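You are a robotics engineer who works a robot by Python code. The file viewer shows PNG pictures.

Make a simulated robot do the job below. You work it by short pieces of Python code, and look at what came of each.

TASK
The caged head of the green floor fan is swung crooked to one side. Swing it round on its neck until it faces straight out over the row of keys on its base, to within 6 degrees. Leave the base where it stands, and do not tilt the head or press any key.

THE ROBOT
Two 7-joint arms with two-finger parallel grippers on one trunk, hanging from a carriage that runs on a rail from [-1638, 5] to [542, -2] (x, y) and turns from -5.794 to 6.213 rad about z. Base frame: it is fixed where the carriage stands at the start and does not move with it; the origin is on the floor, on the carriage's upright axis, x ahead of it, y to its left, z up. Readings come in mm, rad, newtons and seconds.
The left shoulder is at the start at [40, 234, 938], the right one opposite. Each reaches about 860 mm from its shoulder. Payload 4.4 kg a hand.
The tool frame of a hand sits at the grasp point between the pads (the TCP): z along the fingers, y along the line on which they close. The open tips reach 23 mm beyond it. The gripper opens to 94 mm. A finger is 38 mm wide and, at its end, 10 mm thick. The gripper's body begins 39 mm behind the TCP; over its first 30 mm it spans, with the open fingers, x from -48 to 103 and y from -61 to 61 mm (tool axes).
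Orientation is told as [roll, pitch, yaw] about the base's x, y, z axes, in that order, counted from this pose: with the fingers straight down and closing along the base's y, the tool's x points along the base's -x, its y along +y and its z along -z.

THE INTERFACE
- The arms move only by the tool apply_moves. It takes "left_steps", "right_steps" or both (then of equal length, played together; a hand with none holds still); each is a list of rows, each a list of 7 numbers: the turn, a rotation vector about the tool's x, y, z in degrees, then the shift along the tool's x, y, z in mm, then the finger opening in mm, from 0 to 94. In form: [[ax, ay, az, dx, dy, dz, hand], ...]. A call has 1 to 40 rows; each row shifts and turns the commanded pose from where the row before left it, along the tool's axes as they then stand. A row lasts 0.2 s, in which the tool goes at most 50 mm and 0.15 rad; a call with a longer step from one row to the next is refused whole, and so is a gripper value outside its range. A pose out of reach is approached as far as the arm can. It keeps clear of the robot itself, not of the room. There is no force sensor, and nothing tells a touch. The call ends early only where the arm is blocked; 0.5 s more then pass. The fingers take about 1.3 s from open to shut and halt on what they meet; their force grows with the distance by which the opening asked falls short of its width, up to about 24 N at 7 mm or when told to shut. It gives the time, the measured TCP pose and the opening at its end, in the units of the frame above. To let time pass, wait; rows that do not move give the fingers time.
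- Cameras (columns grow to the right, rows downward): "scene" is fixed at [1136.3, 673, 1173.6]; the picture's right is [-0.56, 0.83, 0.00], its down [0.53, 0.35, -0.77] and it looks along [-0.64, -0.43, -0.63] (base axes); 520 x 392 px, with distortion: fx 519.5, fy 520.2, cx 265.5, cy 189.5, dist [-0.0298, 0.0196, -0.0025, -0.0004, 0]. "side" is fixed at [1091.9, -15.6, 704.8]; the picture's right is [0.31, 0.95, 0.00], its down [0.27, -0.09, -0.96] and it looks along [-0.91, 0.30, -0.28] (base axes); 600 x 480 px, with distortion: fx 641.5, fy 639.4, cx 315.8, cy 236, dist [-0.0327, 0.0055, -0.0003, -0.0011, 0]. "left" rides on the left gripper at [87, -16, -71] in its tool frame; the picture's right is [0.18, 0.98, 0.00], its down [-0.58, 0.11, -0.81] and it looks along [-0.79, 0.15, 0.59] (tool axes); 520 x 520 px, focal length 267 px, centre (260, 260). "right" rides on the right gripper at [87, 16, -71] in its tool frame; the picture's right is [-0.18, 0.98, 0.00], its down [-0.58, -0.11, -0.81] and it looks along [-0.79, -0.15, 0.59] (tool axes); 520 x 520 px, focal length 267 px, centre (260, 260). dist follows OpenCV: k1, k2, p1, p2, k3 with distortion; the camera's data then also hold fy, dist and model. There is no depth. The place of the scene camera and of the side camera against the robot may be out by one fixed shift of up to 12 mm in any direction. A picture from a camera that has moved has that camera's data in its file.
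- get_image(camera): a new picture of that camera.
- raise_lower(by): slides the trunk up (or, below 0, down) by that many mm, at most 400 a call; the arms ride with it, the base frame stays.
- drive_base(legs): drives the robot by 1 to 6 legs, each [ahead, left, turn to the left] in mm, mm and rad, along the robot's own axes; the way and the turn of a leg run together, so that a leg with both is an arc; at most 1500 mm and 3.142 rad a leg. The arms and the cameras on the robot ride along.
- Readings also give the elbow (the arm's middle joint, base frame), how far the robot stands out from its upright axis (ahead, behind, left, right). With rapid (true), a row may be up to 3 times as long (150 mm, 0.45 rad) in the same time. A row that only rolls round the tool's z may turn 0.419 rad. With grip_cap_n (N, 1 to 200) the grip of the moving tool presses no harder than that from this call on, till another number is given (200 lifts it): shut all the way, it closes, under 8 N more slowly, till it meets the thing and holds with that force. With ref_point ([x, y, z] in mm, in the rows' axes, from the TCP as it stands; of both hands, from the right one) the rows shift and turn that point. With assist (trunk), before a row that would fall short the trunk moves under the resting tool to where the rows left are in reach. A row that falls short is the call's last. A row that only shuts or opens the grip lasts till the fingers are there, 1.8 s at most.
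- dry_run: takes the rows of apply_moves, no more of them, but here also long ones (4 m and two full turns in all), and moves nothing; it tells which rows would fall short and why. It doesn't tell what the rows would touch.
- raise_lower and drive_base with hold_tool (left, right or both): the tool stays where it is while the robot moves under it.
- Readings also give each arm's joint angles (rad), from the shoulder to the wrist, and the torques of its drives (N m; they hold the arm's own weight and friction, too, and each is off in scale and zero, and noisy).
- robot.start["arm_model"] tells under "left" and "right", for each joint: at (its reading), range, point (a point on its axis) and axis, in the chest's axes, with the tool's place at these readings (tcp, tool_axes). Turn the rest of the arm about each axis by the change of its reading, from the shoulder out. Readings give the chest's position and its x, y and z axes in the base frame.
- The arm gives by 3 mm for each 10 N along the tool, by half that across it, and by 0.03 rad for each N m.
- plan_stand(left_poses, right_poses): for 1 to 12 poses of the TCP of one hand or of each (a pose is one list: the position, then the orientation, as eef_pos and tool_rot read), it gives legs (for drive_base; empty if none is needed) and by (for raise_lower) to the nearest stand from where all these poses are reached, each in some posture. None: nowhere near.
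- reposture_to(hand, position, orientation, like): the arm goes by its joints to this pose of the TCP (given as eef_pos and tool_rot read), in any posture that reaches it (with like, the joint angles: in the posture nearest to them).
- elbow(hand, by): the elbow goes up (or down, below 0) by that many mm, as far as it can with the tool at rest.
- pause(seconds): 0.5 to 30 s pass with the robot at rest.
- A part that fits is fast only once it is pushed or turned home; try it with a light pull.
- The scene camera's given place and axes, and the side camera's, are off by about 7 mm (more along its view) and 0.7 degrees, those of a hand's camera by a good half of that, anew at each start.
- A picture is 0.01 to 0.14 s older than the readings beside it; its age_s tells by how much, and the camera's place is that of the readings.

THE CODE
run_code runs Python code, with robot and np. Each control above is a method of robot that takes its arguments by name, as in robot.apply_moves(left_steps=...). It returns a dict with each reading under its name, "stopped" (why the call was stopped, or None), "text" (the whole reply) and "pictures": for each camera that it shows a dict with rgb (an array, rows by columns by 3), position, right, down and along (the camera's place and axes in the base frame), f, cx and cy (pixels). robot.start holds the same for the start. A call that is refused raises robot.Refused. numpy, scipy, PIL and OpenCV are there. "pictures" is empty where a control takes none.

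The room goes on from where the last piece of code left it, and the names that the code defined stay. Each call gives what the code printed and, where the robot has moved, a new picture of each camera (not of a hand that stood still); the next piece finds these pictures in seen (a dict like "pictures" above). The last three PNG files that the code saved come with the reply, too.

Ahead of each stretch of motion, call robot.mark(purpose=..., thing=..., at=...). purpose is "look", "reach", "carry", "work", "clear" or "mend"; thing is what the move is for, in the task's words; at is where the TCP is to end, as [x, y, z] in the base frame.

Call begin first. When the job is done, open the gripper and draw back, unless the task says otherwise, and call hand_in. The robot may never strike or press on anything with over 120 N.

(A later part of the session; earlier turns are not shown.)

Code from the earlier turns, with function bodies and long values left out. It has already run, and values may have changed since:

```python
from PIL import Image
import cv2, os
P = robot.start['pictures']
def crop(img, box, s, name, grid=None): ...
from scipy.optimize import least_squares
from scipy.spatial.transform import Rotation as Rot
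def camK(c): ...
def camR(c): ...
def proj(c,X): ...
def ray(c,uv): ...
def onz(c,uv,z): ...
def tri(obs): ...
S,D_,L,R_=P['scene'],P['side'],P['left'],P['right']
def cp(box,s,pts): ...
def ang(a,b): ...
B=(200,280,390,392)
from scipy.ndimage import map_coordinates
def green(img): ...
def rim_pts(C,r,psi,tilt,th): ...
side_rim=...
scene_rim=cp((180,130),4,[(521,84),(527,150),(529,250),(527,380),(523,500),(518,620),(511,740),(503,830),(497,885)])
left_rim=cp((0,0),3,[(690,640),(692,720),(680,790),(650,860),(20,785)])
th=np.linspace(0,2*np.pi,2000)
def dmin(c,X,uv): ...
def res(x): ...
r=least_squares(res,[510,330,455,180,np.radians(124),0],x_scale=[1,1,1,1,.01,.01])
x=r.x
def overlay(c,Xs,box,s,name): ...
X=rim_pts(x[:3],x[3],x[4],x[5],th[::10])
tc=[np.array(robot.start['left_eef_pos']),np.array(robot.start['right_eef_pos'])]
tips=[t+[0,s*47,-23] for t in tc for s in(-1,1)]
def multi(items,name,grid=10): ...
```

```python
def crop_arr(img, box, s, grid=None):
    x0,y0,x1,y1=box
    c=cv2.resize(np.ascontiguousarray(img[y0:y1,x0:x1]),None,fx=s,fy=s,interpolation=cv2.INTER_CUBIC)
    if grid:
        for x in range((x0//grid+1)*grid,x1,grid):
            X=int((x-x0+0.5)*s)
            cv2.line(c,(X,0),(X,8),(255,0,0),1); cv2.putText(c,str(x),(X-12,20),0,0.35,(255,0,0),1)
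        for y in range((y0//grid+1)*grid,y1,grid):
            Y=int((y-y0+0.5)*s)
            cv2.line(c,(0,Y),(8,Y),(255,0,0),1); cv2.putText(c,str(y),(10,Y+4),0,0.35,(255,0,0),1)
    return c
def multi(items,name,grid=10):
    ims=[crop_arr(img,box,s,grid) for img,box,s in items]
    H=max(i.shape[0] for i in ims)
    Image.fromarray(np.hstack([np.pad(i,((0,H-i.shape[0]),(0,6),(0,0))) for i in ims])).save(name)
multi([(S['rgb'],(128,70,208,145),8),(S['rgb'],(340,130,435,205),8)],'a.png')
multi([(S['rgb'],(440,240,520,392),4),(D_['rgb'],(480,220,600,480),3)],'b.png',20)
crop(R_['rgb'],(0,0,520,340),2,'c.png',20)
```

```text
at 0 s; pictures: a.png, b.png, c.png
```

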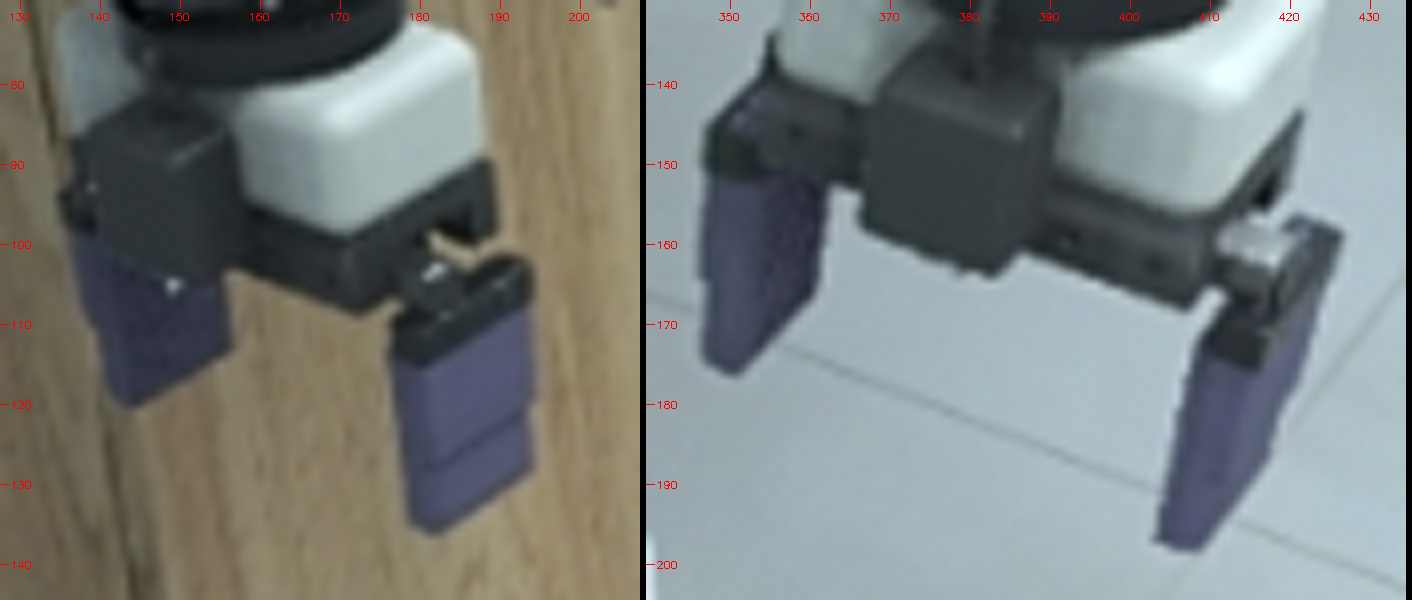

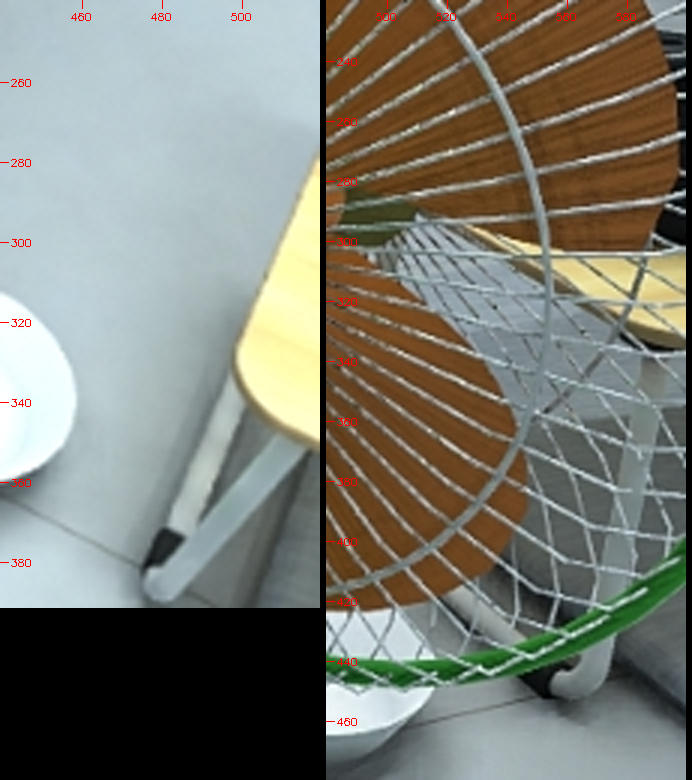

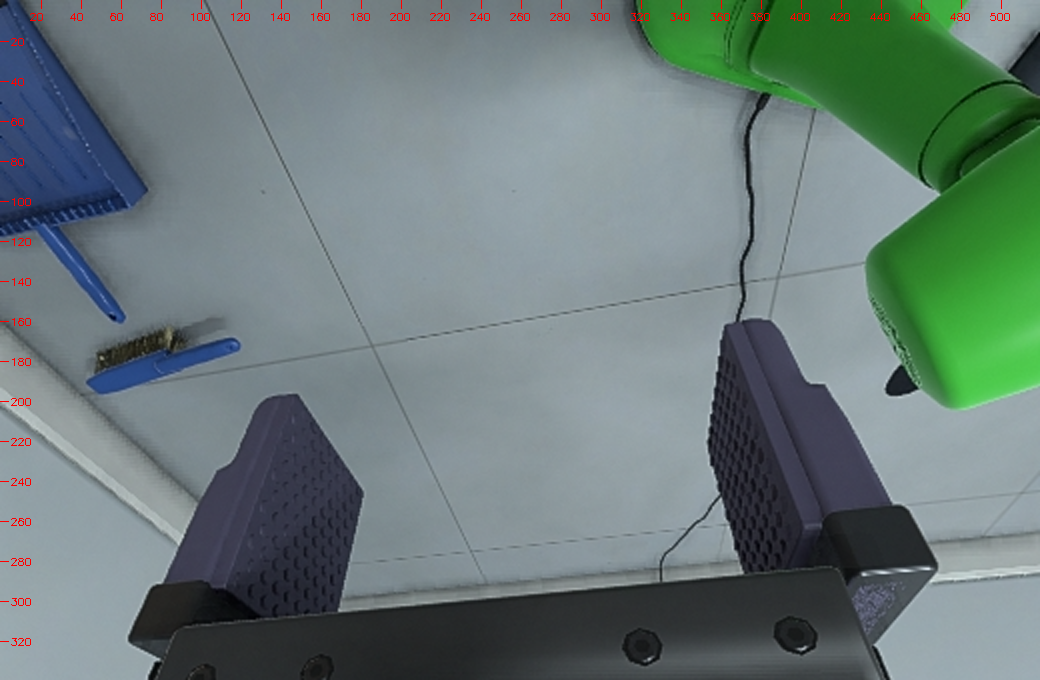

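```python
R0=np.diag([-1.,1,-1])
def toolR(rpy): return Rot.from_euler('xyz',rpy).as_matrix()@R0
def adj(c,p,local=None):
    # p: 3 shift (cam axes), 3 rot (deg, cam axes)
    Rm=camR(c); d=dict(c)
    d['position']=np.array(c['position'])+p[:3]@Rm
    Rn=Rot.from_rotvec(np.radians(p[3:6])).as_matrix()@Rm
    d['right'],d['down'],d['along']=Rn
    return d
st=robot.start
TL=(np.array(st['left_eef_pos']),toolR(st['left_tool_rot'])); TR=(np.array(st['right_eef_pos']),toolR(st['right_tool_rot']))
def a_(px,py): return (np.array([px,py])/8+[128,70]-.5)
def b_(px,py): return (np.array([px-646,py])/8+[340,130]-.5)
def c_(px,py): return (np.array([px,py])/4+[5,70]-.5)
def d_(px,py): return (np.array([px-726,py])/5+[450,30]-.5)
# (cam, hand, sx, sy, outer, uv)
fobs=[('scene',TR,-1,-1,0,a_(134,408)),('scene',TR,1,-1,0,a_(232,352)),('scene',TR,-1,1,1,a_(438,536)),('scene',TR,1,1,1,a_(536,472)),('scene',TR,-1,1,0,a_(410,526)),
('scene',TL,-1,-1,0,b_(738,377)),('scene',TL,1,-1,0,b_(815,297)),('scene',TL,-1,1,0,b_(1155,541)),('scene',TL,-1,1,1,b_(1200,553)),('scene',TL,1,1,1,b_(1270,460)),
('side',TR,-1,-1,0,c_(147,405)),('side',TR,-1,-1,1,c_(92,407)),('side',TR,-1,1,0,c_(615,377)),('side',TR,-1,1,1,c_(661,375)),
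('side',TL,1,1,0,d_(1157,422)),('side',TL,-1,1,0,d_(1256,437)),('side',TL,-1,1,1,d_(1290,433)),('side',TL,-1,-1,0,d_(897,450)),
('left',TL,1,-1,0,np.array([139,149.5])),('left',TL,-1,-1,0,np.array([153,220])),('left',TL,1,1,0,np.array([384,188.])),('left',TL,-1,1,0,np.array([345.5,245])),
('right',TR,1,-1,0,np.array([148,197.])),('right',TR,-1,-1,0,np.array([181,246.])),('right',TR,1,1,0,np.array([361.5,161.5])),('right',TR,-1,1,0,np.array([353.5,222.]))]
def circ_d(c,C,r,psi,tilt,uv):
    X=rim_pts(C,r,psi,tilt,np.linspace(0,2*np.pi,721))
    Y=(X-c['position'])@camR(c).T
    p=proj(c,X); ok=(Y[:-1,2]>15)&(Y[1:,2]>15)
    a=p[:-1][ok];b=p[1:][ok];ab=b-a
    t=np.clip(((uv[:,None]-a)*ab).sum(2)/(ab*ab).sum(1),0,1)
    dv=uv[:,None]-(a+t[...,None]*ab); dd=np.linalg.norm(dv,axis=2); i=dd.argmin(1); k=np.arange(len(uv))
    return dd[k,i]*np.sign(ab[i,0]*dv[k,i,1]-ab[i,1]*dv[k,i,0])
front_ring_L=cp((0,0),3,[(163,5),(200,100),(240,195),(290,290),(340,375),(375,428),(440,520),(500,595),(570,662),(640,700),(690,706),(730,670),(743,590),(735,500)])
back_ring_D=cp((280,80),3,[(143,600),(155,490),(200,380),(270,310),(350,280),(430,274),(520,290),(620,340),(700,412),(770,510),(812,610),(820,720),(795,840),(740,935),(650,1000),(560,1017),(470,1008)])
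badge_L=cp((0,0),3,[(522,110),(504,150),(512,220),(540,305),(590,390),(650,436),(668,395),(650,310),(615,220),(565,140)])
seam_D=cp((280,80),3,[(262,1025),(290,1046),(340,1054),(390,1044),(418,1022)])
seam_S=cp((200,280),6,[(215,45),(240,76),(290,91),(340,78),(366,42)])
seam_R=cp((300,0),4,[(668,378),(643,335),(660,275),(715,207),(775,170),(825,161),(860,175)])
names=['scene','side','left','right']
def unpack(x):
    cp_={n:x[6*i:6*i+6].copy() for i,n in enumerate(names)}
    sh=x[24:27]
    for n in('scene','side'): cp_[n][:3]+=camR(P[n])@sh
    return cp_
def nvec(psi): return np.array([np.cos(psi),np.sin(psi),0])
def res0(x,verbose=False):
    cp_=unpack(x); cams={n:adj(P[n],cp_[n]) for n in names}
    hw,hg,tz,tk=x[27:31]
    nx,ny,zc,psi,a,r,ab,rb,af,rf,abg,rbg,zs,rs,ar=x[31:46]
    out={}
    out['prior']=np.r_[x[0:3]/[4,4,7],x[3:6]/.5,x[6:9]/[4,4,7],x[9:12]/.5,x[12:15]/2.5,x[15:18]/.3,x[18:21]/2.5,x[21:24]/.3,x[24:27]/6,(hw-18)/2,(hg-47.5)/2,(tz-23)/1.5,(tk-10)/1]
    out['fing']=np.concatenate([(proj(cams[n],T[0]+T[1]@[sx*hw,sy*(hg+o*tk),tz])[0]-uv)/(1.0 if n in('scene','side') else 3) for n,T,sx,sy,o,uv in fobs])
    n=nvec(psi);N=np.array([nx,ny,zc])
    out['rimD']=circ_d(cams['side'],N+a*n,r,psi,0,side_rim)
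    out['rimS']=circ_d(cams['scene'],N+a*n,r,psi,0,scene_rim)
    out['rimL']=circ_d(cams['left'],N+a*n,r,psi,0,left_rim)/2
    out['back']=circ_d(cams['side'],N+ab*n,rb,psi,0,back_ring_D)
    out['front']=np.r_[circ_d(cams['left'],N+af*n,rf,psi,0,front_ring_L)/1.5,circ_d(cams['scene'],N+af*n,rf,psi,0,np.array([[340.5,220],[341,245],[339.5,280],[328.3,230],[328.2,255]]))]
    out['badge']=circ_d(cams['left'],N+abg*n,rbg,psi,0,badge_L)/1.5
    out['badgeS']=circ_d(cams['scene'],N+abg*n,rbg,psi,0,np.array([[334.7,250],[337.5,227.5]]))/1.5
    Ns=np.array([nx,ny,zs])
    out['seam']=np.r_[circ_d(cams['side'],Ns,rs,0,np.pi/2,seam_D),circ_d(cams['scene'],Ns,rs,0,np.pi/2,seam_S),circ_d(cams['right'],Ns,rs,0,np.pi/2,seam_R)]
    out['vent']=np.r_[proj(cams['side'],N+ar*n)[0]-cp((280,80),3,[(195,793)])[0],(proj(cams['right'],N+ar*n)[0]-cp((300,0),4,[(590,685)])[0])/2]
    if verbose:
        for k,v in out.items(): print(k,v.round(1))
    return np.concatenate(list(out.values()))
x0=np.r_[np.zeros(27),18,47.5,23,10,563,243,455,np.radians(122),112,190,45,125,165,125,172,40,330,27,-94]
r0=least_squares(res0,x0,loss='soft_l1',x_scale='jac')
res0(r0.x,True); x=r0.x
print(unpack(x)); print(x[27:31]); print(dict(zip('nx,ny,zc,psi,a,r,ab,rb,af,rf,abg,rbg,zs,rs,ar'.split(','),x[31:].round(2))),np.degrees(x[34]))
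```

```text
prior [-0.4  0.  -0.2 -0.8  1.8  1.1  0.7 -0.   0.3 -0.4 -0.1 -0.8  0.6  0.2
  2.9  0.4  0.2  0.3  1.1  0.1 -1.5 -0.2 -0.2  0.1  0.5  0.7  0.1  0.2
  0.2  0.1 -0.2]
fing [-0.2  0.2 -0.  -0.3 -0.2  0.2 -0.2  0.  -0.4 -0.1  0.3  0.   0.3 -0.3
  0.1 -0.3  0.   0.4 -0.1  0.5 -0.7 -0.3  0.3 -0.   0.4 -0.3  0.4 -0.5
 -0.1 -0.  -0.1 -0.1  0.1  0.4 -0.4  0.3  1.1 -0.2  0.7 -0.3 -0.7  0.1
 -0.5 -0.6 -0.3 -0.3 -0.2 -0.1  0.5  0.2  0.3  0.7]
rimD [ 0.9 -0.1  1.5  0.3  0.1 -0.3  0.6 -0.1 -0.4 -0.6 -0.8 -0.5  0.1  2.7
  1.2  0.4  0.1 -1.2 -2.1 -0.5 -0.4 -0.5]
rimS [-0.4 -0.1 -0.3 -0.2  0.   0.2  0.4  0.7 -0.7]
rimL [-0.7 -0.2 -0.1  0.2 -0.9]
back [ 0.5  1.6  0.  -1.2 -0.1  0.3 -0.  -0.   0.4 -0.2 -1.3  0.6  1.4  0.1
 -1.1 -0.3 -0.3]
front [ 0.2  0.1  0.5  0.2 -0.1 -0.4 -0.4  0.   0.2 -0.6 -0.1  0.2 -0.1 -0.2
 -0.  -0.5 -0.4 -0.8 -0.1]
badge [-0.6 -0.9  0.4  1.2  0.7 -0.4  0.4  0.4  0.8  0.6]
badgeS [-0.5 -0.1]
seam [ 0.6  0.7 -0.3 -1.  -0.1 -0.1 -0.1  0.3  0.5 -0.1  0.1 -0.4 -0.1  0.3
  0.2 -0.2  0. ]
vent [-0.9  0.1  0.7 -1.1]
{'scene': array([ 0.42871374,  2.9723152 , -5.40511537, -0.38415762,  0.91797553,
        0.53970703]), 'side': array([ 7.76717156, -0.01063303,  0.63054851, -0.20052429, -0.04356993,
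       -0.39869255]), 'left': array([1.41443033, 0.58104887, 7.31284539, 0.12265303, 0.07221975,
       0.07588884]), 'right': array([ 2.79369843,  0.23266608, -3.65438954, -0.04879238, -0.06892288,
        0.02228643])}
[18.30177911 47.86631822 23.18752038  9.83494491]
{'nx': np.float64(581.81), 'ny': np.float64(238.94), 'zc': np.float64(460.56), 'psi': np.float64(2.13), 'a': np.float64(114.64), 'r': np.float64(186.88), 'ab': np.float64(56.32), 'rb': np.float64(130.41), 'af': np.float64(167.35), 'rf': np.float64(126.62), 'abg': np.float64(174.77), 'rbg': np.float64(43.44), 'zs': np.float64(350.67), 'rs': np.float64(26.93), 'ar': np.float64(-80.66)} 121.7588698974394
at 0 s; pictures: none, as the robot has not moved
```

```python
CP=unpack(x); cams={n:adj(P[n],CP[n]) for n in names}
fan0=x[31:46].copy()
Sc,Dc,Lc,Rc=[cams[n] for n in names]
for name,pts,z in [('near side',[(865,668),(1000,583)],3),('rear',[(62,485),(160,648)],3),('groove',[(330,668),(825,392)],45),('neck foot',[(270,622),(600,432)],55),('front',[(840,185),(1015,385)],25)]:
    X=onz(Sc,cp(B,6,pts),z); print(name,X.round(0).tolist(),ang(*X))
X=onz(Rc,cp((300,0),4,[(165,137),(435,216)]),3);print('rear R',X.round(0).tolist(),ang(*X))
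X=onz(Lc,cp((0,0),3,[(770,0),(670,235)]),10);print('side L',X.round(0).tolist(),ang(*X))
print('keys',onz(Sc,[(295,331),(311,329.5)],75))
def pose_R(yaw,pitch):  # pitch: degrees the fingers are raised forward from straight down
    return Rot.from_euler('z',yaw,degrees=True).as_matrix()@Rot.from_euler('y',-pitch,degrees=True).as_matrix()@R0
def rows_from(p,Rm,poses):
    rows=[]
    for q,Q,g in poses:
        rows.append(list(np.degrees(Rot.from_matrix(Rm.T@Q).as_rotvec()))+list(Rm.T@(q-p))+[float(g)])
        p,Rm=q,Q
    return [[float(v) for v in r_] for r_ in rows]
N=np.array([fan0[0],fan0[1],0]); psi0=fan0[3]
def head_pt(psi,a,b,z): return N+a*nvec(psi)+b*nvec(psi+np.pi/2)+[0,0,z]
PIT=58
def push_pose(psi,gap,b=100,z=425,a=171):
    Q=pose_R(np.degrees(psi)-180,PIT)
    # leading corner of the fingertips: tool (-18,0,23)
    return head_pt(psi,a+gap,b,z)-Q@[-18,0,23],Q
for ps in (121.8,140,156):
    for g in (60,0): print(ps,g,push_pose(np.radians(ps),g)[0].round(0))
W1=(np.array([335,465,600.]),pose_R(-30,8))
seq=[(W1[0],W1[1],40),(*push_pose(psi0,40),0),(*push_pose(psi0,0),0)]+[(*push_pose(np.radians(p_),0),0) for p_ in (130,139,148,156)]+[(*push_pose(np.radians(156),60),0)]
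print(robot.dry_run(left_steps=rows_from(*TL,seq))['text'])
```

```text
near side [[485.0, 447.0, 3.0], [420.0, 475.0, 3.0]] 156.99777574896257
rear [[606.0, 125.0, 3.0], [642.0, 206.0, 3.0]] 66.32890918132664
groove [[628.0, 283.0, 45.0], [407.0, 381.0, 45.0]] 156.16609348462717
neck foot [[630.0, 256.0, 55.0], [483.0, 316.0, 55.0]] 157.61594401686295
front [[293.0, 328.0, 25.0], [344.0, 441.0, 25.0]] 65.68433548154393
rear R [[615.0, 139.0, 3.0], [676.0, 284.0, 3.0]] 67.16671074404945
side L [[495.0, 436.0, 10.0], [640.0, 383.0, 10.0]] -20.273465736690916
keys [[450.74574767 281.67879117  75.        ]
 [423.84060848 312.55003061  75.        ]]
121.8 60 [360. 407. 422.]
121.8 0 [391. 356. 422.]
140 60 [318. 329. 422.]
140 0 [364. 291. 422.]
156 60 [304. 253. 422.]
156 0 [358. 229. 422.]
every row is in reach
at 0 s; pictures: scene, side
```

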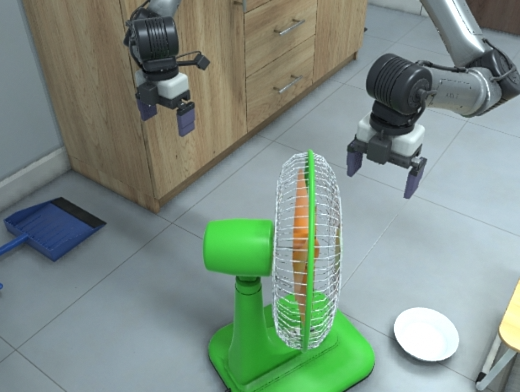

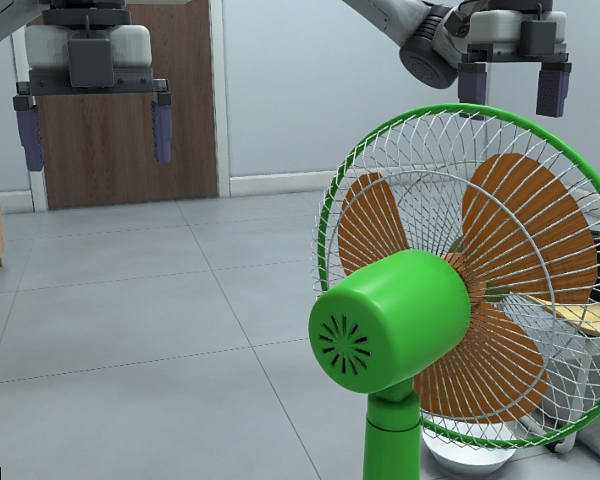

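```python
from scipy.spatial.transform import Slerp
def seg(p0,Q0,p1,Q1,g,n,ctrl=None):
    sl=Slerp([0,1],Rot.from_matrix([Q0,Q1])); out=[]
    w=np.ones(n); 
    if n>3: w[0]=w[-1]=0.55
    for s in np.cumsum(w)/w.sum():
        s=min(s,1.0)
        p=p0+(p1-p0)*s if ctrl is None else (1-s)**2*p0+2*s*(1-s)*np.array(ctrl)+s*s*p1
        out.append((p,sl(s).as_matrix(),g))
    return out
cmd=[TL[0].copy(),TL[1].copy()]
def go(seq):
    global last
    rows=rows_from(cmd[0],cmd[1],seq)
    last=robot.apply_moves(left_steps=rows)
    cmd[0],cmd[1]=seq[-1][0].copy(),seq[-1][1].copy()
    print('stopped',last['stopped']); print('cmd',cmd[0].round(1),'got',last['left_eef_pos'],last['left_tool_rot'],last['left_grip_width'])
    print('rot err',np.degrees(Rot.from_matrix(cmd[1].T@toolR(last['left_tool_rot'])).as_rotvec()).round(2))
    print('q',last['left_joint angles'],'tau',last['left_joint torques'],'elbow',last['left_elbow'],'chest',last['chest position'])
    return last
W1=(np.array([362,460,585.]),pose_R(-38,6))
pre=push_pose(psi0,30)
robot.mark(purpose='reach',thing="the fan's caged head",at=[float(v) for v in pre[0]])
go(seg(*cmd,*W1,0,7,ctrl=[400,462,640]));
```

```text
stopped None
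cmd [362. 460. 585.] got [363.5, 459.7, 587.4] [0.0, -0.103, -0.669] 0.2
rot err [0.03 0.1  0.33]
q [-0.183, 1.136, -0.056, 2.0, 1.105, -1.429, -0.26] tau [9.13, 22.71, 5.6, 4.15, 0.1, 0.03, -0.09] elbow [42.1, 573.6, 775.0] chest [-0.1, 0.2, 938.4]
at 2 s; pictures: scene, left, side
```

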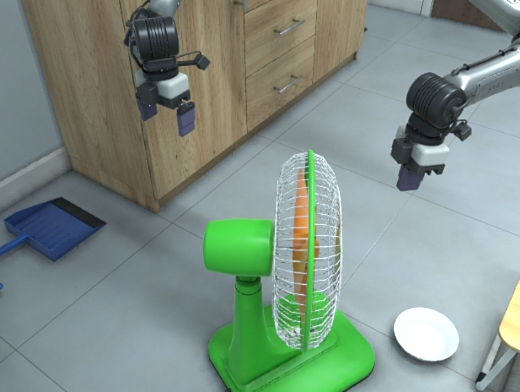

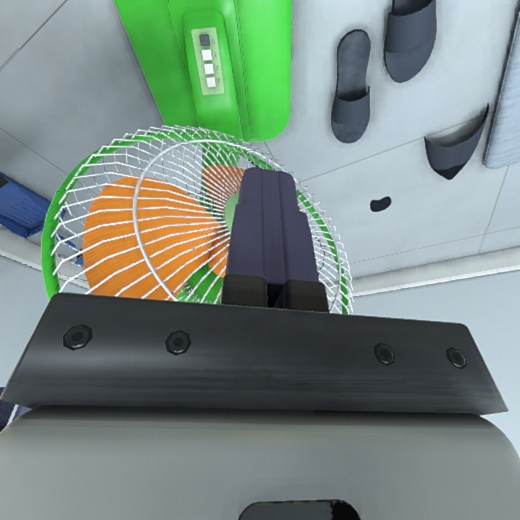

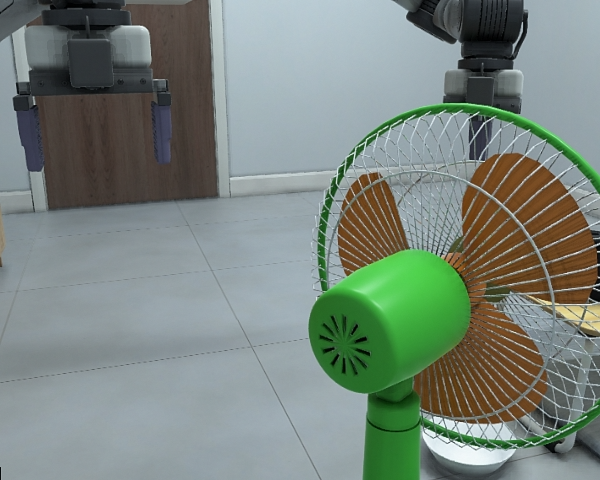

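```python
P1=dict(seen)
L1=adj(P1['left'],CP['left'])
crop(L1['rgb'],(105,0,305,160),6,'a.png',10)
def fan_model(f,psi):
    nx,ny,zc,_,a,r,ab,rb,af,rf,abg,rbg,zs,rs,ar=f
    C=np.array([nx,ny,zc]);n=nvec(psi);t=np.linspace(0,2*np.pi,120)
    return [rim_pts(C+a*n,r,psi,0,t),rim_pts(C+af*n,rf,psi,0,t),rim_pts(C+abg*n,rbg,psi,0,t[::2]),rim_pts(C+ab*n,rb,psi,0,t[::2]),rim_pts(np.array([nx,ny,zs]),rs,0,np.pi/2,t[::4]),C+ar*n]
overlay(L1,fan_model(fan0,psi0),(30,100,370,330),4,'b.png')
```

```text
at 2 s; pictures: a.png, b.png
```

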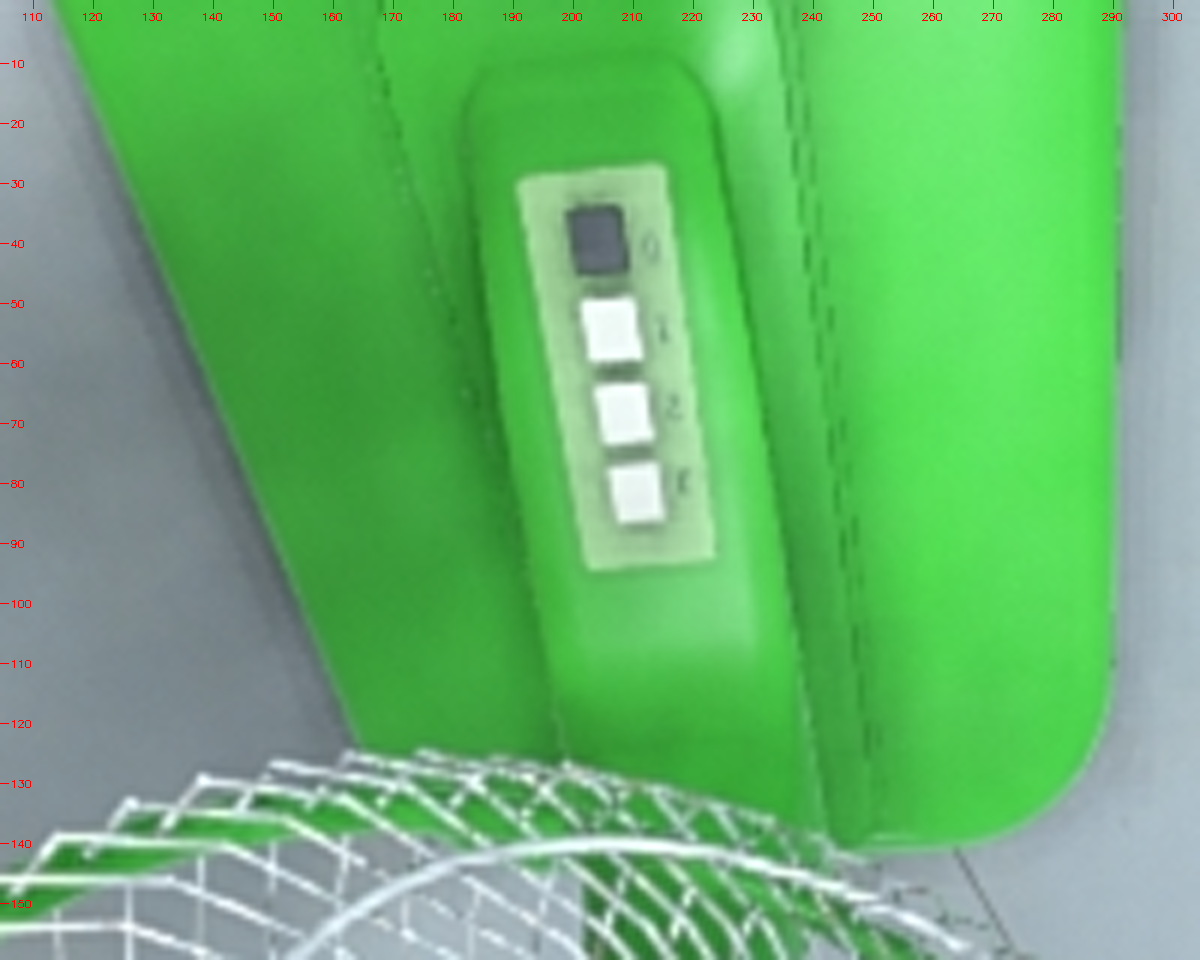

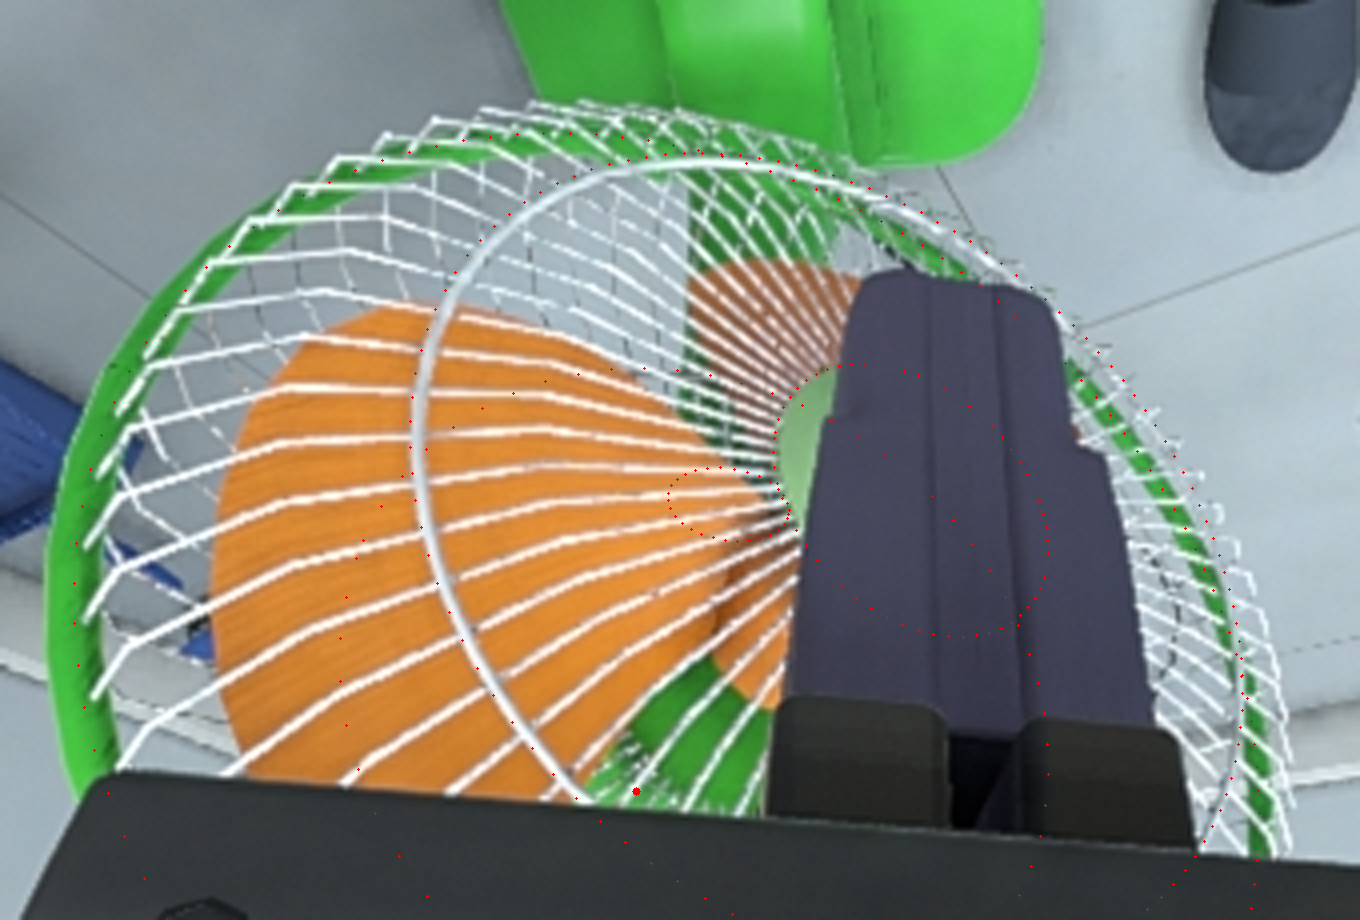

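```python
B1=(105,0)
print('key0',tri([(L1,cp(B1,6,[(598,240)])[0]),(Sc,(311.3,329.5))]))
for name,pts,z in [('keys',[(636,492),(598,240)],85),('plateL',[(587,570),(516,180)],80),('plateR',[(714,559),(664,164)],80),('edgeL',[(360,735),(57,5)],10),('edgeR',[(1113,660),(1120,5)],10),('groove',[(866,735),(780,5)],45)]:
    X=onz(L1,cp(B1,6,pts),z); print(name,X.round(0).tolist(),round(ang(*X),1),'from neck',round(ang(N,X.mean(0)),1))
```

```text
key0 (array([420.16868799, 308.06312531,  71.2895294 ]), [array([ 1.7, -1.4]), array([-1.1, -0.9])])
keys [[477.0, 278.0, 85.0], [417.0, 309.0, 85.0]] 152.4 from neck 158.0
plateL [[490.0, 246.0, 80.0], [396.0, 295.0, 80.0]] 152.4 from neck 167.1
plateR [[507.0, 287.0, 80.0], [413.0, 335.0, 80.0]] 153.0 from neck 149.5
edgeL [[525.0, 87.0, 10.0], [315.0, 176.0, 10.0]] 157.2 from neck -146.4
edgeR [[640.0, 380.0, 10.0], [460.0, 456.0, 10.0]] 157.2 from neck 100.1
groove [[603.0, 289.0, 45.0], [407.0, 374.0, 45.0]] 156.6 from neck 129.6
at 2 s; pictures: none, as the robot has not moved
```

```python
TARGET=157.0
def asurf(rho): return np.interp(rho,[0,80,127,155,180,194,195],[177,175,169,162,143,122,-1e3])
g_=np.linspace(0,1,6)
body=np.array([[-48+151*i,-61+122*j,z] for i in g_ for j in g_ for z in(-39,-69,-110)])
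tip=np.array([[sx*18,sy*10,23] for sx in(-1,1) for sy in(-1,1)])
def clear(p,Q,psi,pts):
    X=p+pts@Q.T-[fan0[0],fan0[1],fan0[2]]
    a=X@nvec(psi); rho=np.hypot(X@nvec(psi+np.pi/2),X[:,2])
    return (a-asurf(rho)).min()
BB,ZZ=102,425
pre=push_pose(psi0,12,BB,ZZ)
seq=seg(*cmd,*pre,0,9,ctrl=[345,432,440])
print([(round(clear(p,Q,psi0,body)),round(clear(p,Q,psi0,tip))) for p,Q,g in seq])
rows=np.array(rows_from(*cmd,seq)); print(np.linalg.norm(rows[:,:3],axis=1).round(1),np.linalg.norm(rows[:,3:6],axis=1).round(1))
assert min(clear(p,Q,psi0,body) for p,Q,g in seq)>25
robot.mark(purpose='reach',thing="the fan's caged head",at=[float(v) for v in pre[0]])
go(seq);
```

```text
[(107, 107), (95, 98), (88, 88), (84, 77), (79, 66), (73, 53), (63, 37), (52, 20), (44, 10)]
[3.8 6.9 6.9 6.9 6.9 6.9 6.9 6.9 3.8] [19.6 32.9 29.4 26.2 23.4 21.2 19.7 19.  10.6]
stopped None
cmd [383.5 365.5 421.9] got [384.3, 364.4, 421.9] [0.0, -1.014, -1.014] 0.2
rot err [-0.12 -0.1  -0.08]
q [-0.195, 0.616, -0.033, 1.449, 1.733, -0.979, -1.592] tau [6.4, 16.81, 4.03, 7.94, 0.8, 0.15, 0.0] elbow [9.9, 446.9, 631.4] chest [0.3, 0.2, 939.5]
at 4 s; pictures: scene, left, side
```

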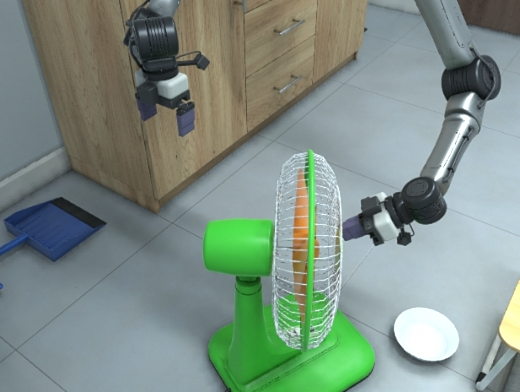

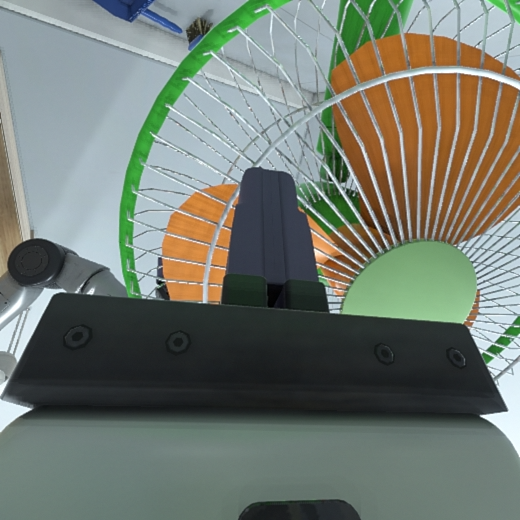

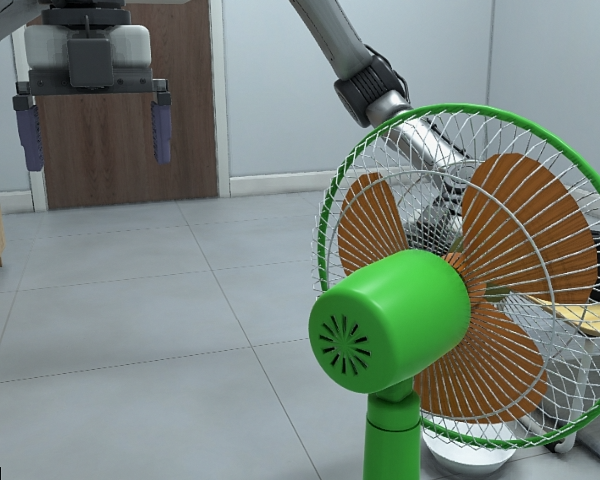

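```python
P2=dict(seen); st2=last
L2=adj(P2['left'],CP['left'])
overlay(L2,fan_model(fan0,psi0),(100,0,520,330),3,'a.png')
T=(np.array(last['left_eef_pos']),toolR(last['left_tool_rot']))
overlay(adj(P2['scene'],CP['scene']),fan_model(fan0,psi0)[:3]+[T[0]+tip@T[1].T],(280,170,420,290),7,'b.png')
print(clear(*T,psi0,tip))
```

```text
8.975823821279079
at 4 s; pictures: a.png, b.png
```

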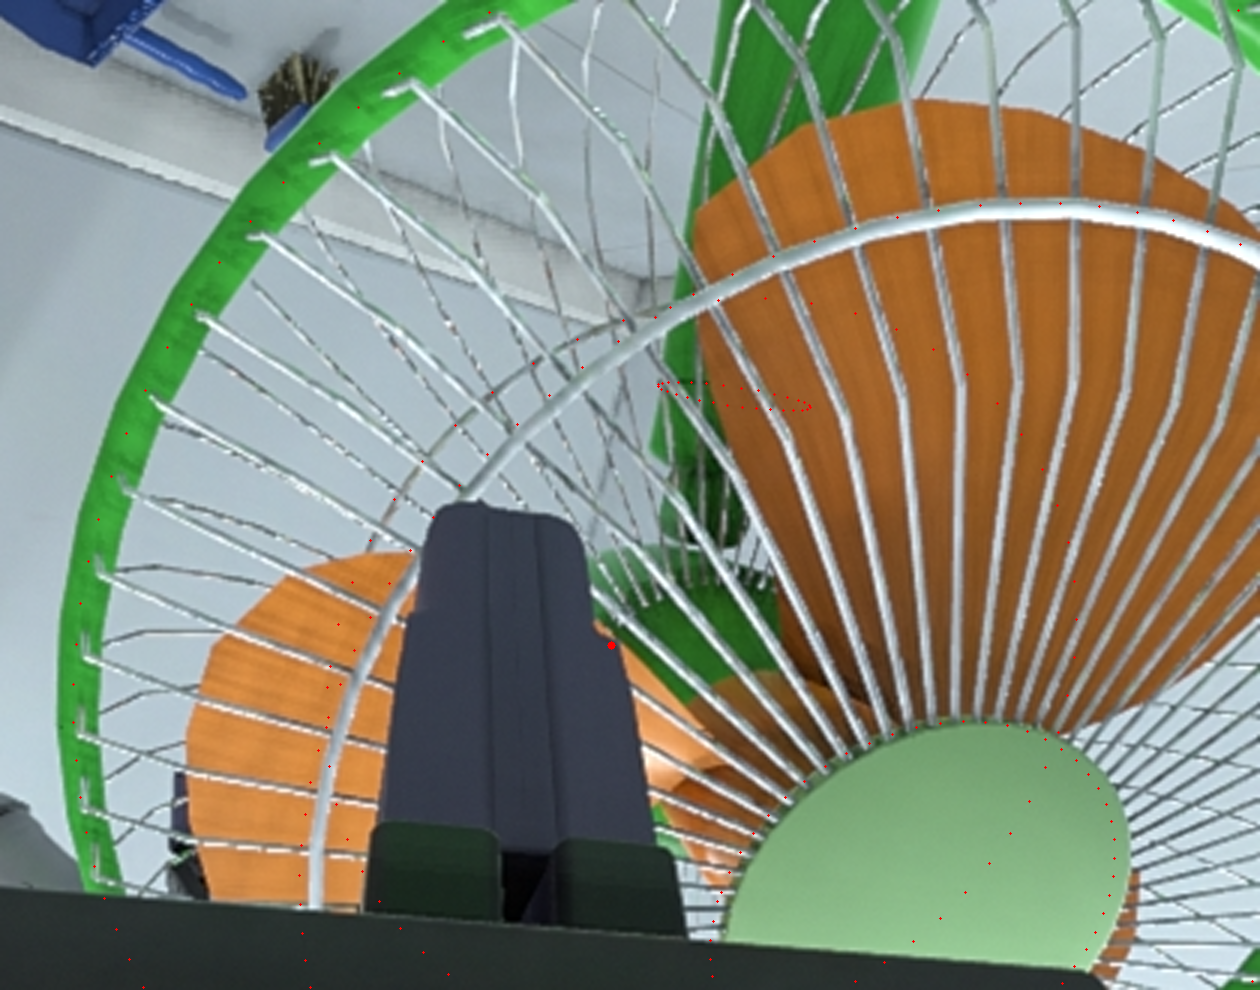

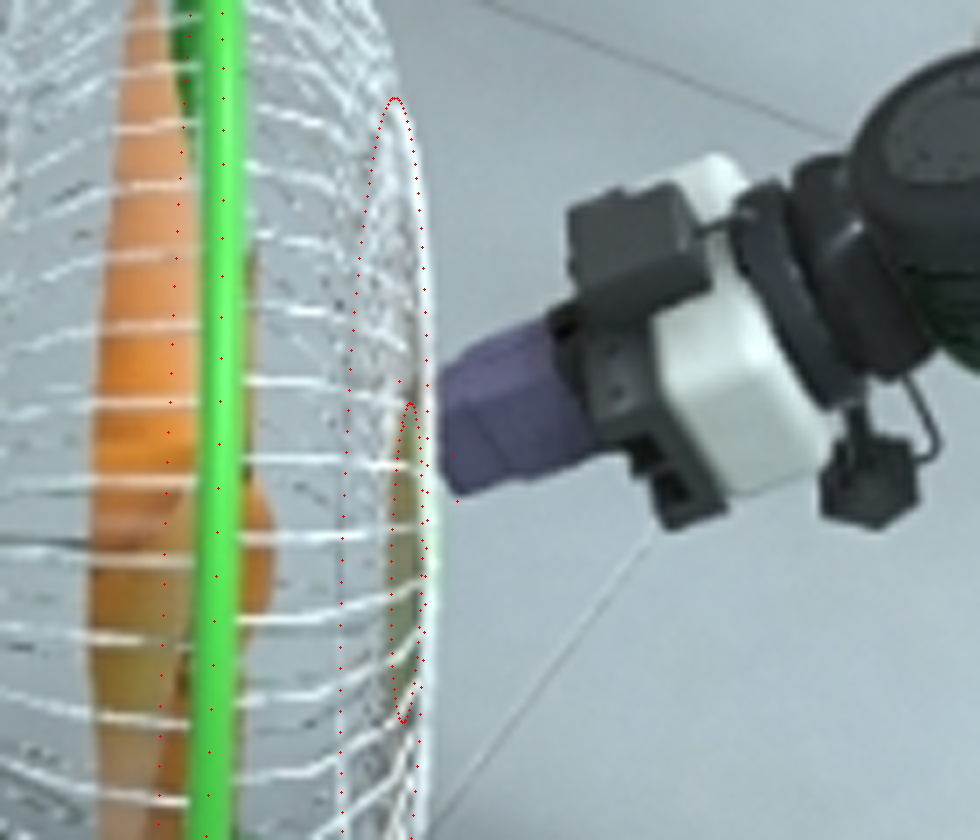

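```python
end=push_pose(np.radians(TARGET),1,BB,ZZ)[0]
robot.mark(purpose='work',thing="the fan's caged head",at=[float(v) for v in end])
p0=np.degrees(psi0)
seq=[(*push_pose(psi0,6,BB,ZZ),0),(*push_pose(psi0,1,BB,ZZ),0)]+[(*push_pose(np.radians(a),1,BB,ZZ),0) for a in (p0+1.5,p0+3.5,p0+5.5,p0+7.5,p0+9.5,133)]
go(seq);
```

```text
stopped None
cmd [370.1 316.4 421.9] got [370.2, 315.4, 423.1] [-0.001, -1.008, -0.821] 0.2
rot err [0.09 0.25 0.02]
q [-0.314, 0.543, -0.049, 1.648, 1.543, -0.726, -1.342] tau [5.45, 12.47, 3.23, 8.4, 0.78, 0.41, -0.13] elbow [-29.9, 425.9, 626.5] chest [-0.0, 0.4, 939.4]
at 6 s; pictures: scene, left, side
```

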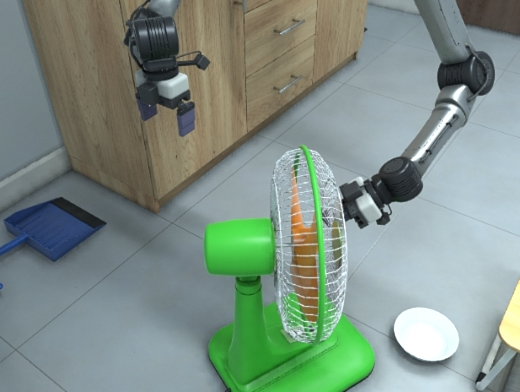

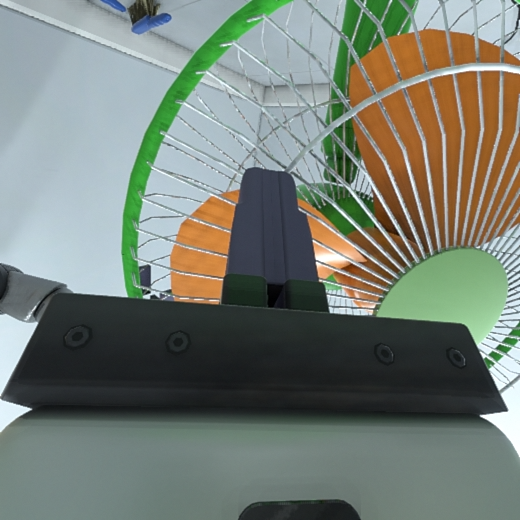

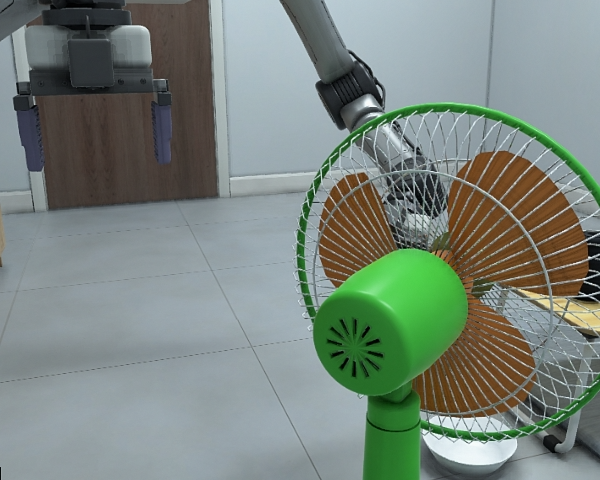

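```python
P3=dict(seen); st3=last
def rim_obs(c,psi,tilt=0,step=4):
    # green rim centre points found across the predicted rim
    C=np.array(fan0[:3])+fan0[4]*nvec(psi); t=np.radians(np.arange(0,360,step))
    X=rim_pts(C,fan0[5],psi,tilt,t); X2=rim_pts(C,fan0[5],psi,tilt,t+.01)
    ok=((X-c['position'])@c['along'])>30
    p=proj(c,X[ok]); d=proj(c,X2[ok])-p; d/=np.linalg.norm(d,axis=1)[:,None]; nn=np.c_[-d[:,1],d[:,0]]
    f=c['rgb'].astype(float); G=(f[...,1]-np.maximum(f[...,0],f[...,2]))/(f[...,1]+20); H,W=G.shape; out=[]
    for pi,ni,Xi in zip(p,nn,X[ok]):
        w=c['f']*12/np.linalg.norm(Xi-c['position']); s=np.arange(-1.6*w,1.6*w,.25); q=pi+s[:,None]*ni
        if q.min()<0 or q[:,0].max()>W-1 or q[:,1].max()>H-1: continue
        v=map_coordinates(G,[q[:,1],q[:,0]],order=1)>0.2
        if v[:3].any() or v[-3:].any() or v.sum()*.25<.45*w: continue
        i=np.where(v)[0]
        if (i[-1]-i[0])*.25>1.6*w: continue
        out.append(pi+ni*(s[i[0]]+s[i[-1]])/2)
    return np.array(out)
ZT=390
def head_C(psi,tilt):
    n=nvec(psi); h=fan0[2]-ZT; a=fan0[4]
    return np.array([fan0[0],fan0[1],ZT])+n*(a*np.cos(tilt)-h*np.sin(tilt))+np.array([0,0,1.])*(a*np.sin(tilt)+h*np.cos(tilt))
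def measure(Pk,guess):
    cs={n:adj(Pk[n],CP[n]) for n in('scene','side')}
    best=max(np.arange(guess-10,guess+6,1.),key=lambda g:sum(len(rim_obs(c,np.radians(g))) for c in cs.values()))
    y=np.radians([best,0])
    for it in range(2):
        ob={n:rim_obs(c,y[0]) for n,c in cs.items()}
        f=lambda y,ns:np.concatenate([circ_d(cs[n],head_C(*y),fan0[5],y[0],y[1],ob[n]) for n in ns])
        r=least_squares(f,y,args=(list(cs),),loss='soft_l1',x_scale=.01); y=r.x
    each={n:np.degrees(least_squares(f,y,args=([n],),loss='soft_l1',x_scale=.01).x).round(2) for n in cs}
    print('heading,tilt',np.degrees(y).round(2),'rms',r.fun.std().round(2),{n:len(o) for n,o in ob.items()},each)
    return np.degrees(y)
def shift(a,b,box):
    x0,y0,x1,y1=box
    A=green(a)[y0:y1,x0:x1].astype(np.float32);Bb=green(b)[y0:y1,x0:x1].astype(np.float32)
    M=np.eye(2,3,dtype=np.float32)
    return cv2.findTransformECC(A,Bb,M,cv2.MOTION_TRANSLATION)[1][:,2].round(2)
def base_check(Pk):
    print('base shift px',shift(S['rgb'],Pk['scene']['rgb'],(350,335,385,391)),shift(S['rgb'],Pk['scene']['rgb'],(200,320,232,385)),'neck',shift(D_['rgb'],Pk['side']['rgb'],(350,415,400,478)))
measure(P,122); h3=measure(P3,131); base_check(P3)
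overlay(adj(P3['left'],CP['left']),fan_model(fan0,np.radians(h3[0])),(100,0,520,330),3,'a.png')
T=(np.array(last['left_eef_pos']),toolR(last['left_tool_rot']))
X=T[0]+tip@T[1].T-[fan0[0],fan0[1],fan0[2]]; ps=np.radians(h3[0])
print(np.c_[X@nvec(ps),X@nvec(ps+np.pi/2),X[:,2]].round(1))
```

```text
heading,tilt [1.2162e+02 8.0000e-02] rms 0.69 {'scene': 37, 'side': 49} {'scene': array([121.92,   0.16]), 'side': array([1.2158e+02, 5.0000e-02])}
heading,tilt [ 1.2891e+02 -3.0000e-02] rms 0.48 {'scene': 28, 'side': 54} {'scene': array([1.2918e+02, 3.0000e-02]), 'side': array([1.2883e+02, 2.0000e-02])}
base shift px [-0.02  0.18] [-0.06 -0.04] neck [ 0.01 -0.02]
[[162.7 124.6 -34.5]
 [164.1 104.6 -34.5]
 [181.9 125.9 -64.9]
 [183.3 106.  -65. ]]
at 6 s; pictures: a.png
```

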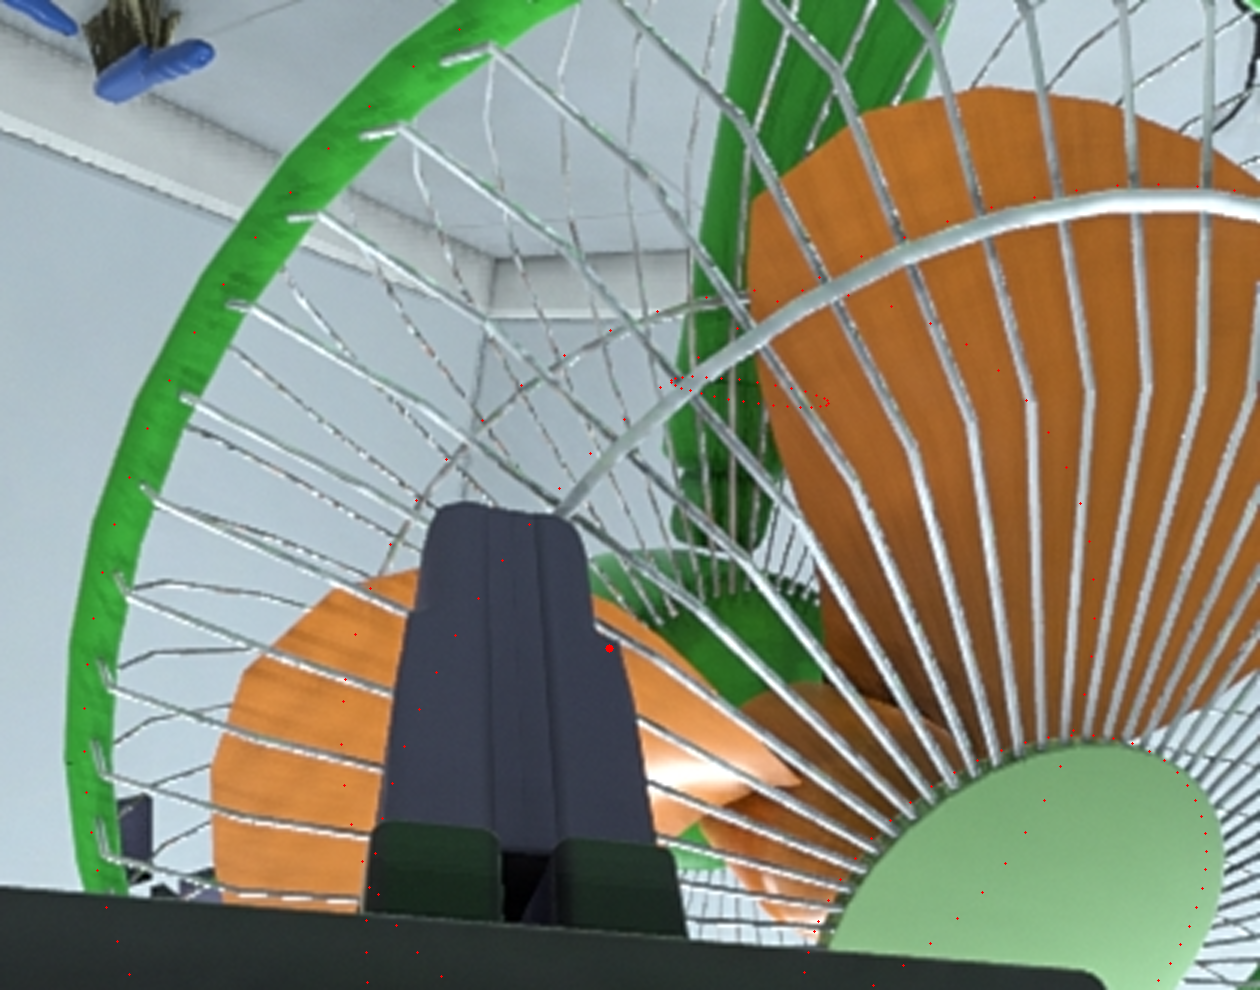

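```python
AE=160.5
robot.mark(purpose='work',thing="the fan's caged head",at=[float(v) for v in push_pose(np.radians(AE),1,BB,ZZ)[0]])
w=np.array([.6]+[1]*9+[.7,.4]); A=133+(AE-133)*np.cumsum(w)/w.sum()
go([(*push_pose(np.radians(a),1,BB,ZZ),0) for a in A])
P4={n:robot.get_image(camera=n)['pictures'][n] for n in('scene','side')}
h4=measure(P4,156); base_check(P4)
```

```text
stopped None
cmd [358.2 209.9 421.9] got [358.2, 211.5, 424.4] [0.003, -1.01, -0.343] 0.2
rot err [-0.04  0.13  0.08]
q [-0.433, 0.035, 0.03, 1.862, 0.667, -0.534, -0.75] tau [0.88, 0.84, 0.33, 10.72, 0.31, 1.05, -0.04] elbow [-90.2, 248.3, 587.7] chest [-0.0, 0.4, 939.4]
heading,tilt [1.5549e+02 6.0000e-02] rms 0.54 {'scene': 41, 'side': 84} {'scene': array([155.81,   0.21]), 'side': array([1.5548e+02, 5.0000e-02])}
base shift px [0.03 0.09] [-0.04  0.36] neck [-0.08  3.06]
at 9 s; pictures: scene, left, side
```

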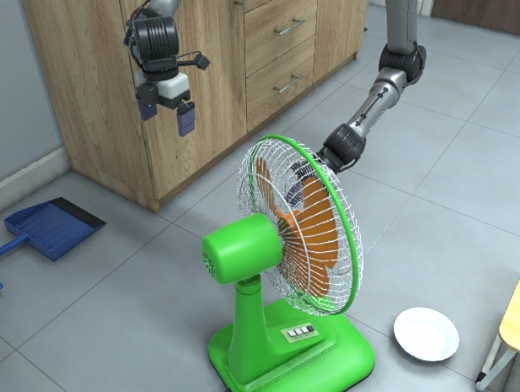

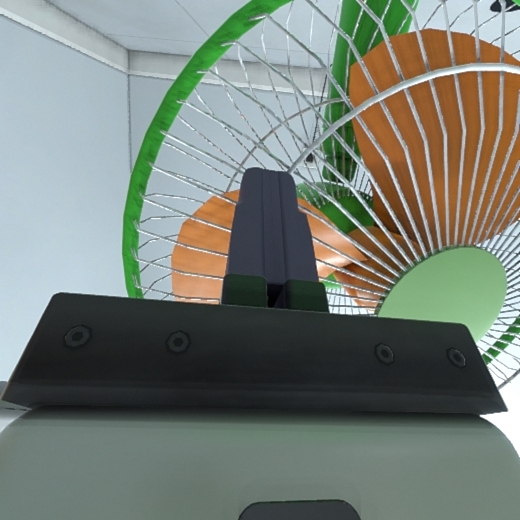

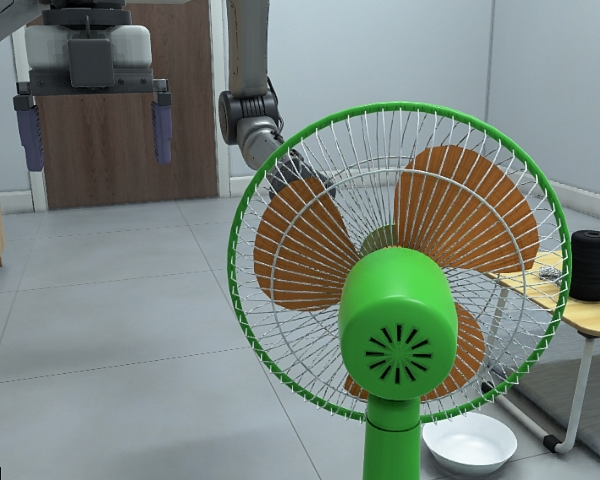

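```python
Q=cmd[1].copy(); pa=cmd[0].copy()
pb=pa+115*nvec(np.radians(157))+[0,0,60]
seq=seg(pa,Q,pb,Q,0,7,ctrl=pa+60*nvec(np.radians(157))+[0,0,8])
seq=[(p,Q_,0 if i<1 else 94) for i,(p,Q_,g) in enumerate(seq)]
t=robot.dry_run(left_steps=rows_from(*cmd,seq))['text']; print(t)
assert 'every row is in reach' in t
robot.mark(purpose='clear',thing="the fan's caged head",at=[float(v) for v in pb])
go(seq)
P5={n:robot.get_image(camera=n)['pictures'][n] for n in('scene','side')}
h5=measure(P5,156); base_check(P5)
```

```text
every row is in reach
stopped None
cmd [252.4 254.8 481.9] got [253.8, 254.7, 482.0] [0.001, -1.008, -0.339] 93.5
rot err [-0.12  0.25 -0.04]
q [-0.763, 0.159, 0.098, 2.169, 0.778, -0.504, -0.712] tau [-4.89, 3.55, 0.83, 9.88, 0.4, 1.06, -0.09] elbow [-194.6, 296.8, 650.6] chest [0.3, 0.0, 937.6]
heading,tilt [1.5551e+02 7.0000e-02] rms 0.54 {'scene': 40, 'side': 84} {'scene': array([155.88,   0.2 ]), 'side': array([1.555e+02, 6.000e-02])}
base shift px [0.03 0.08] [-0.05  0.03] neck [-0.08  3.08]
at 11 s; pictures: scene, left, side
```

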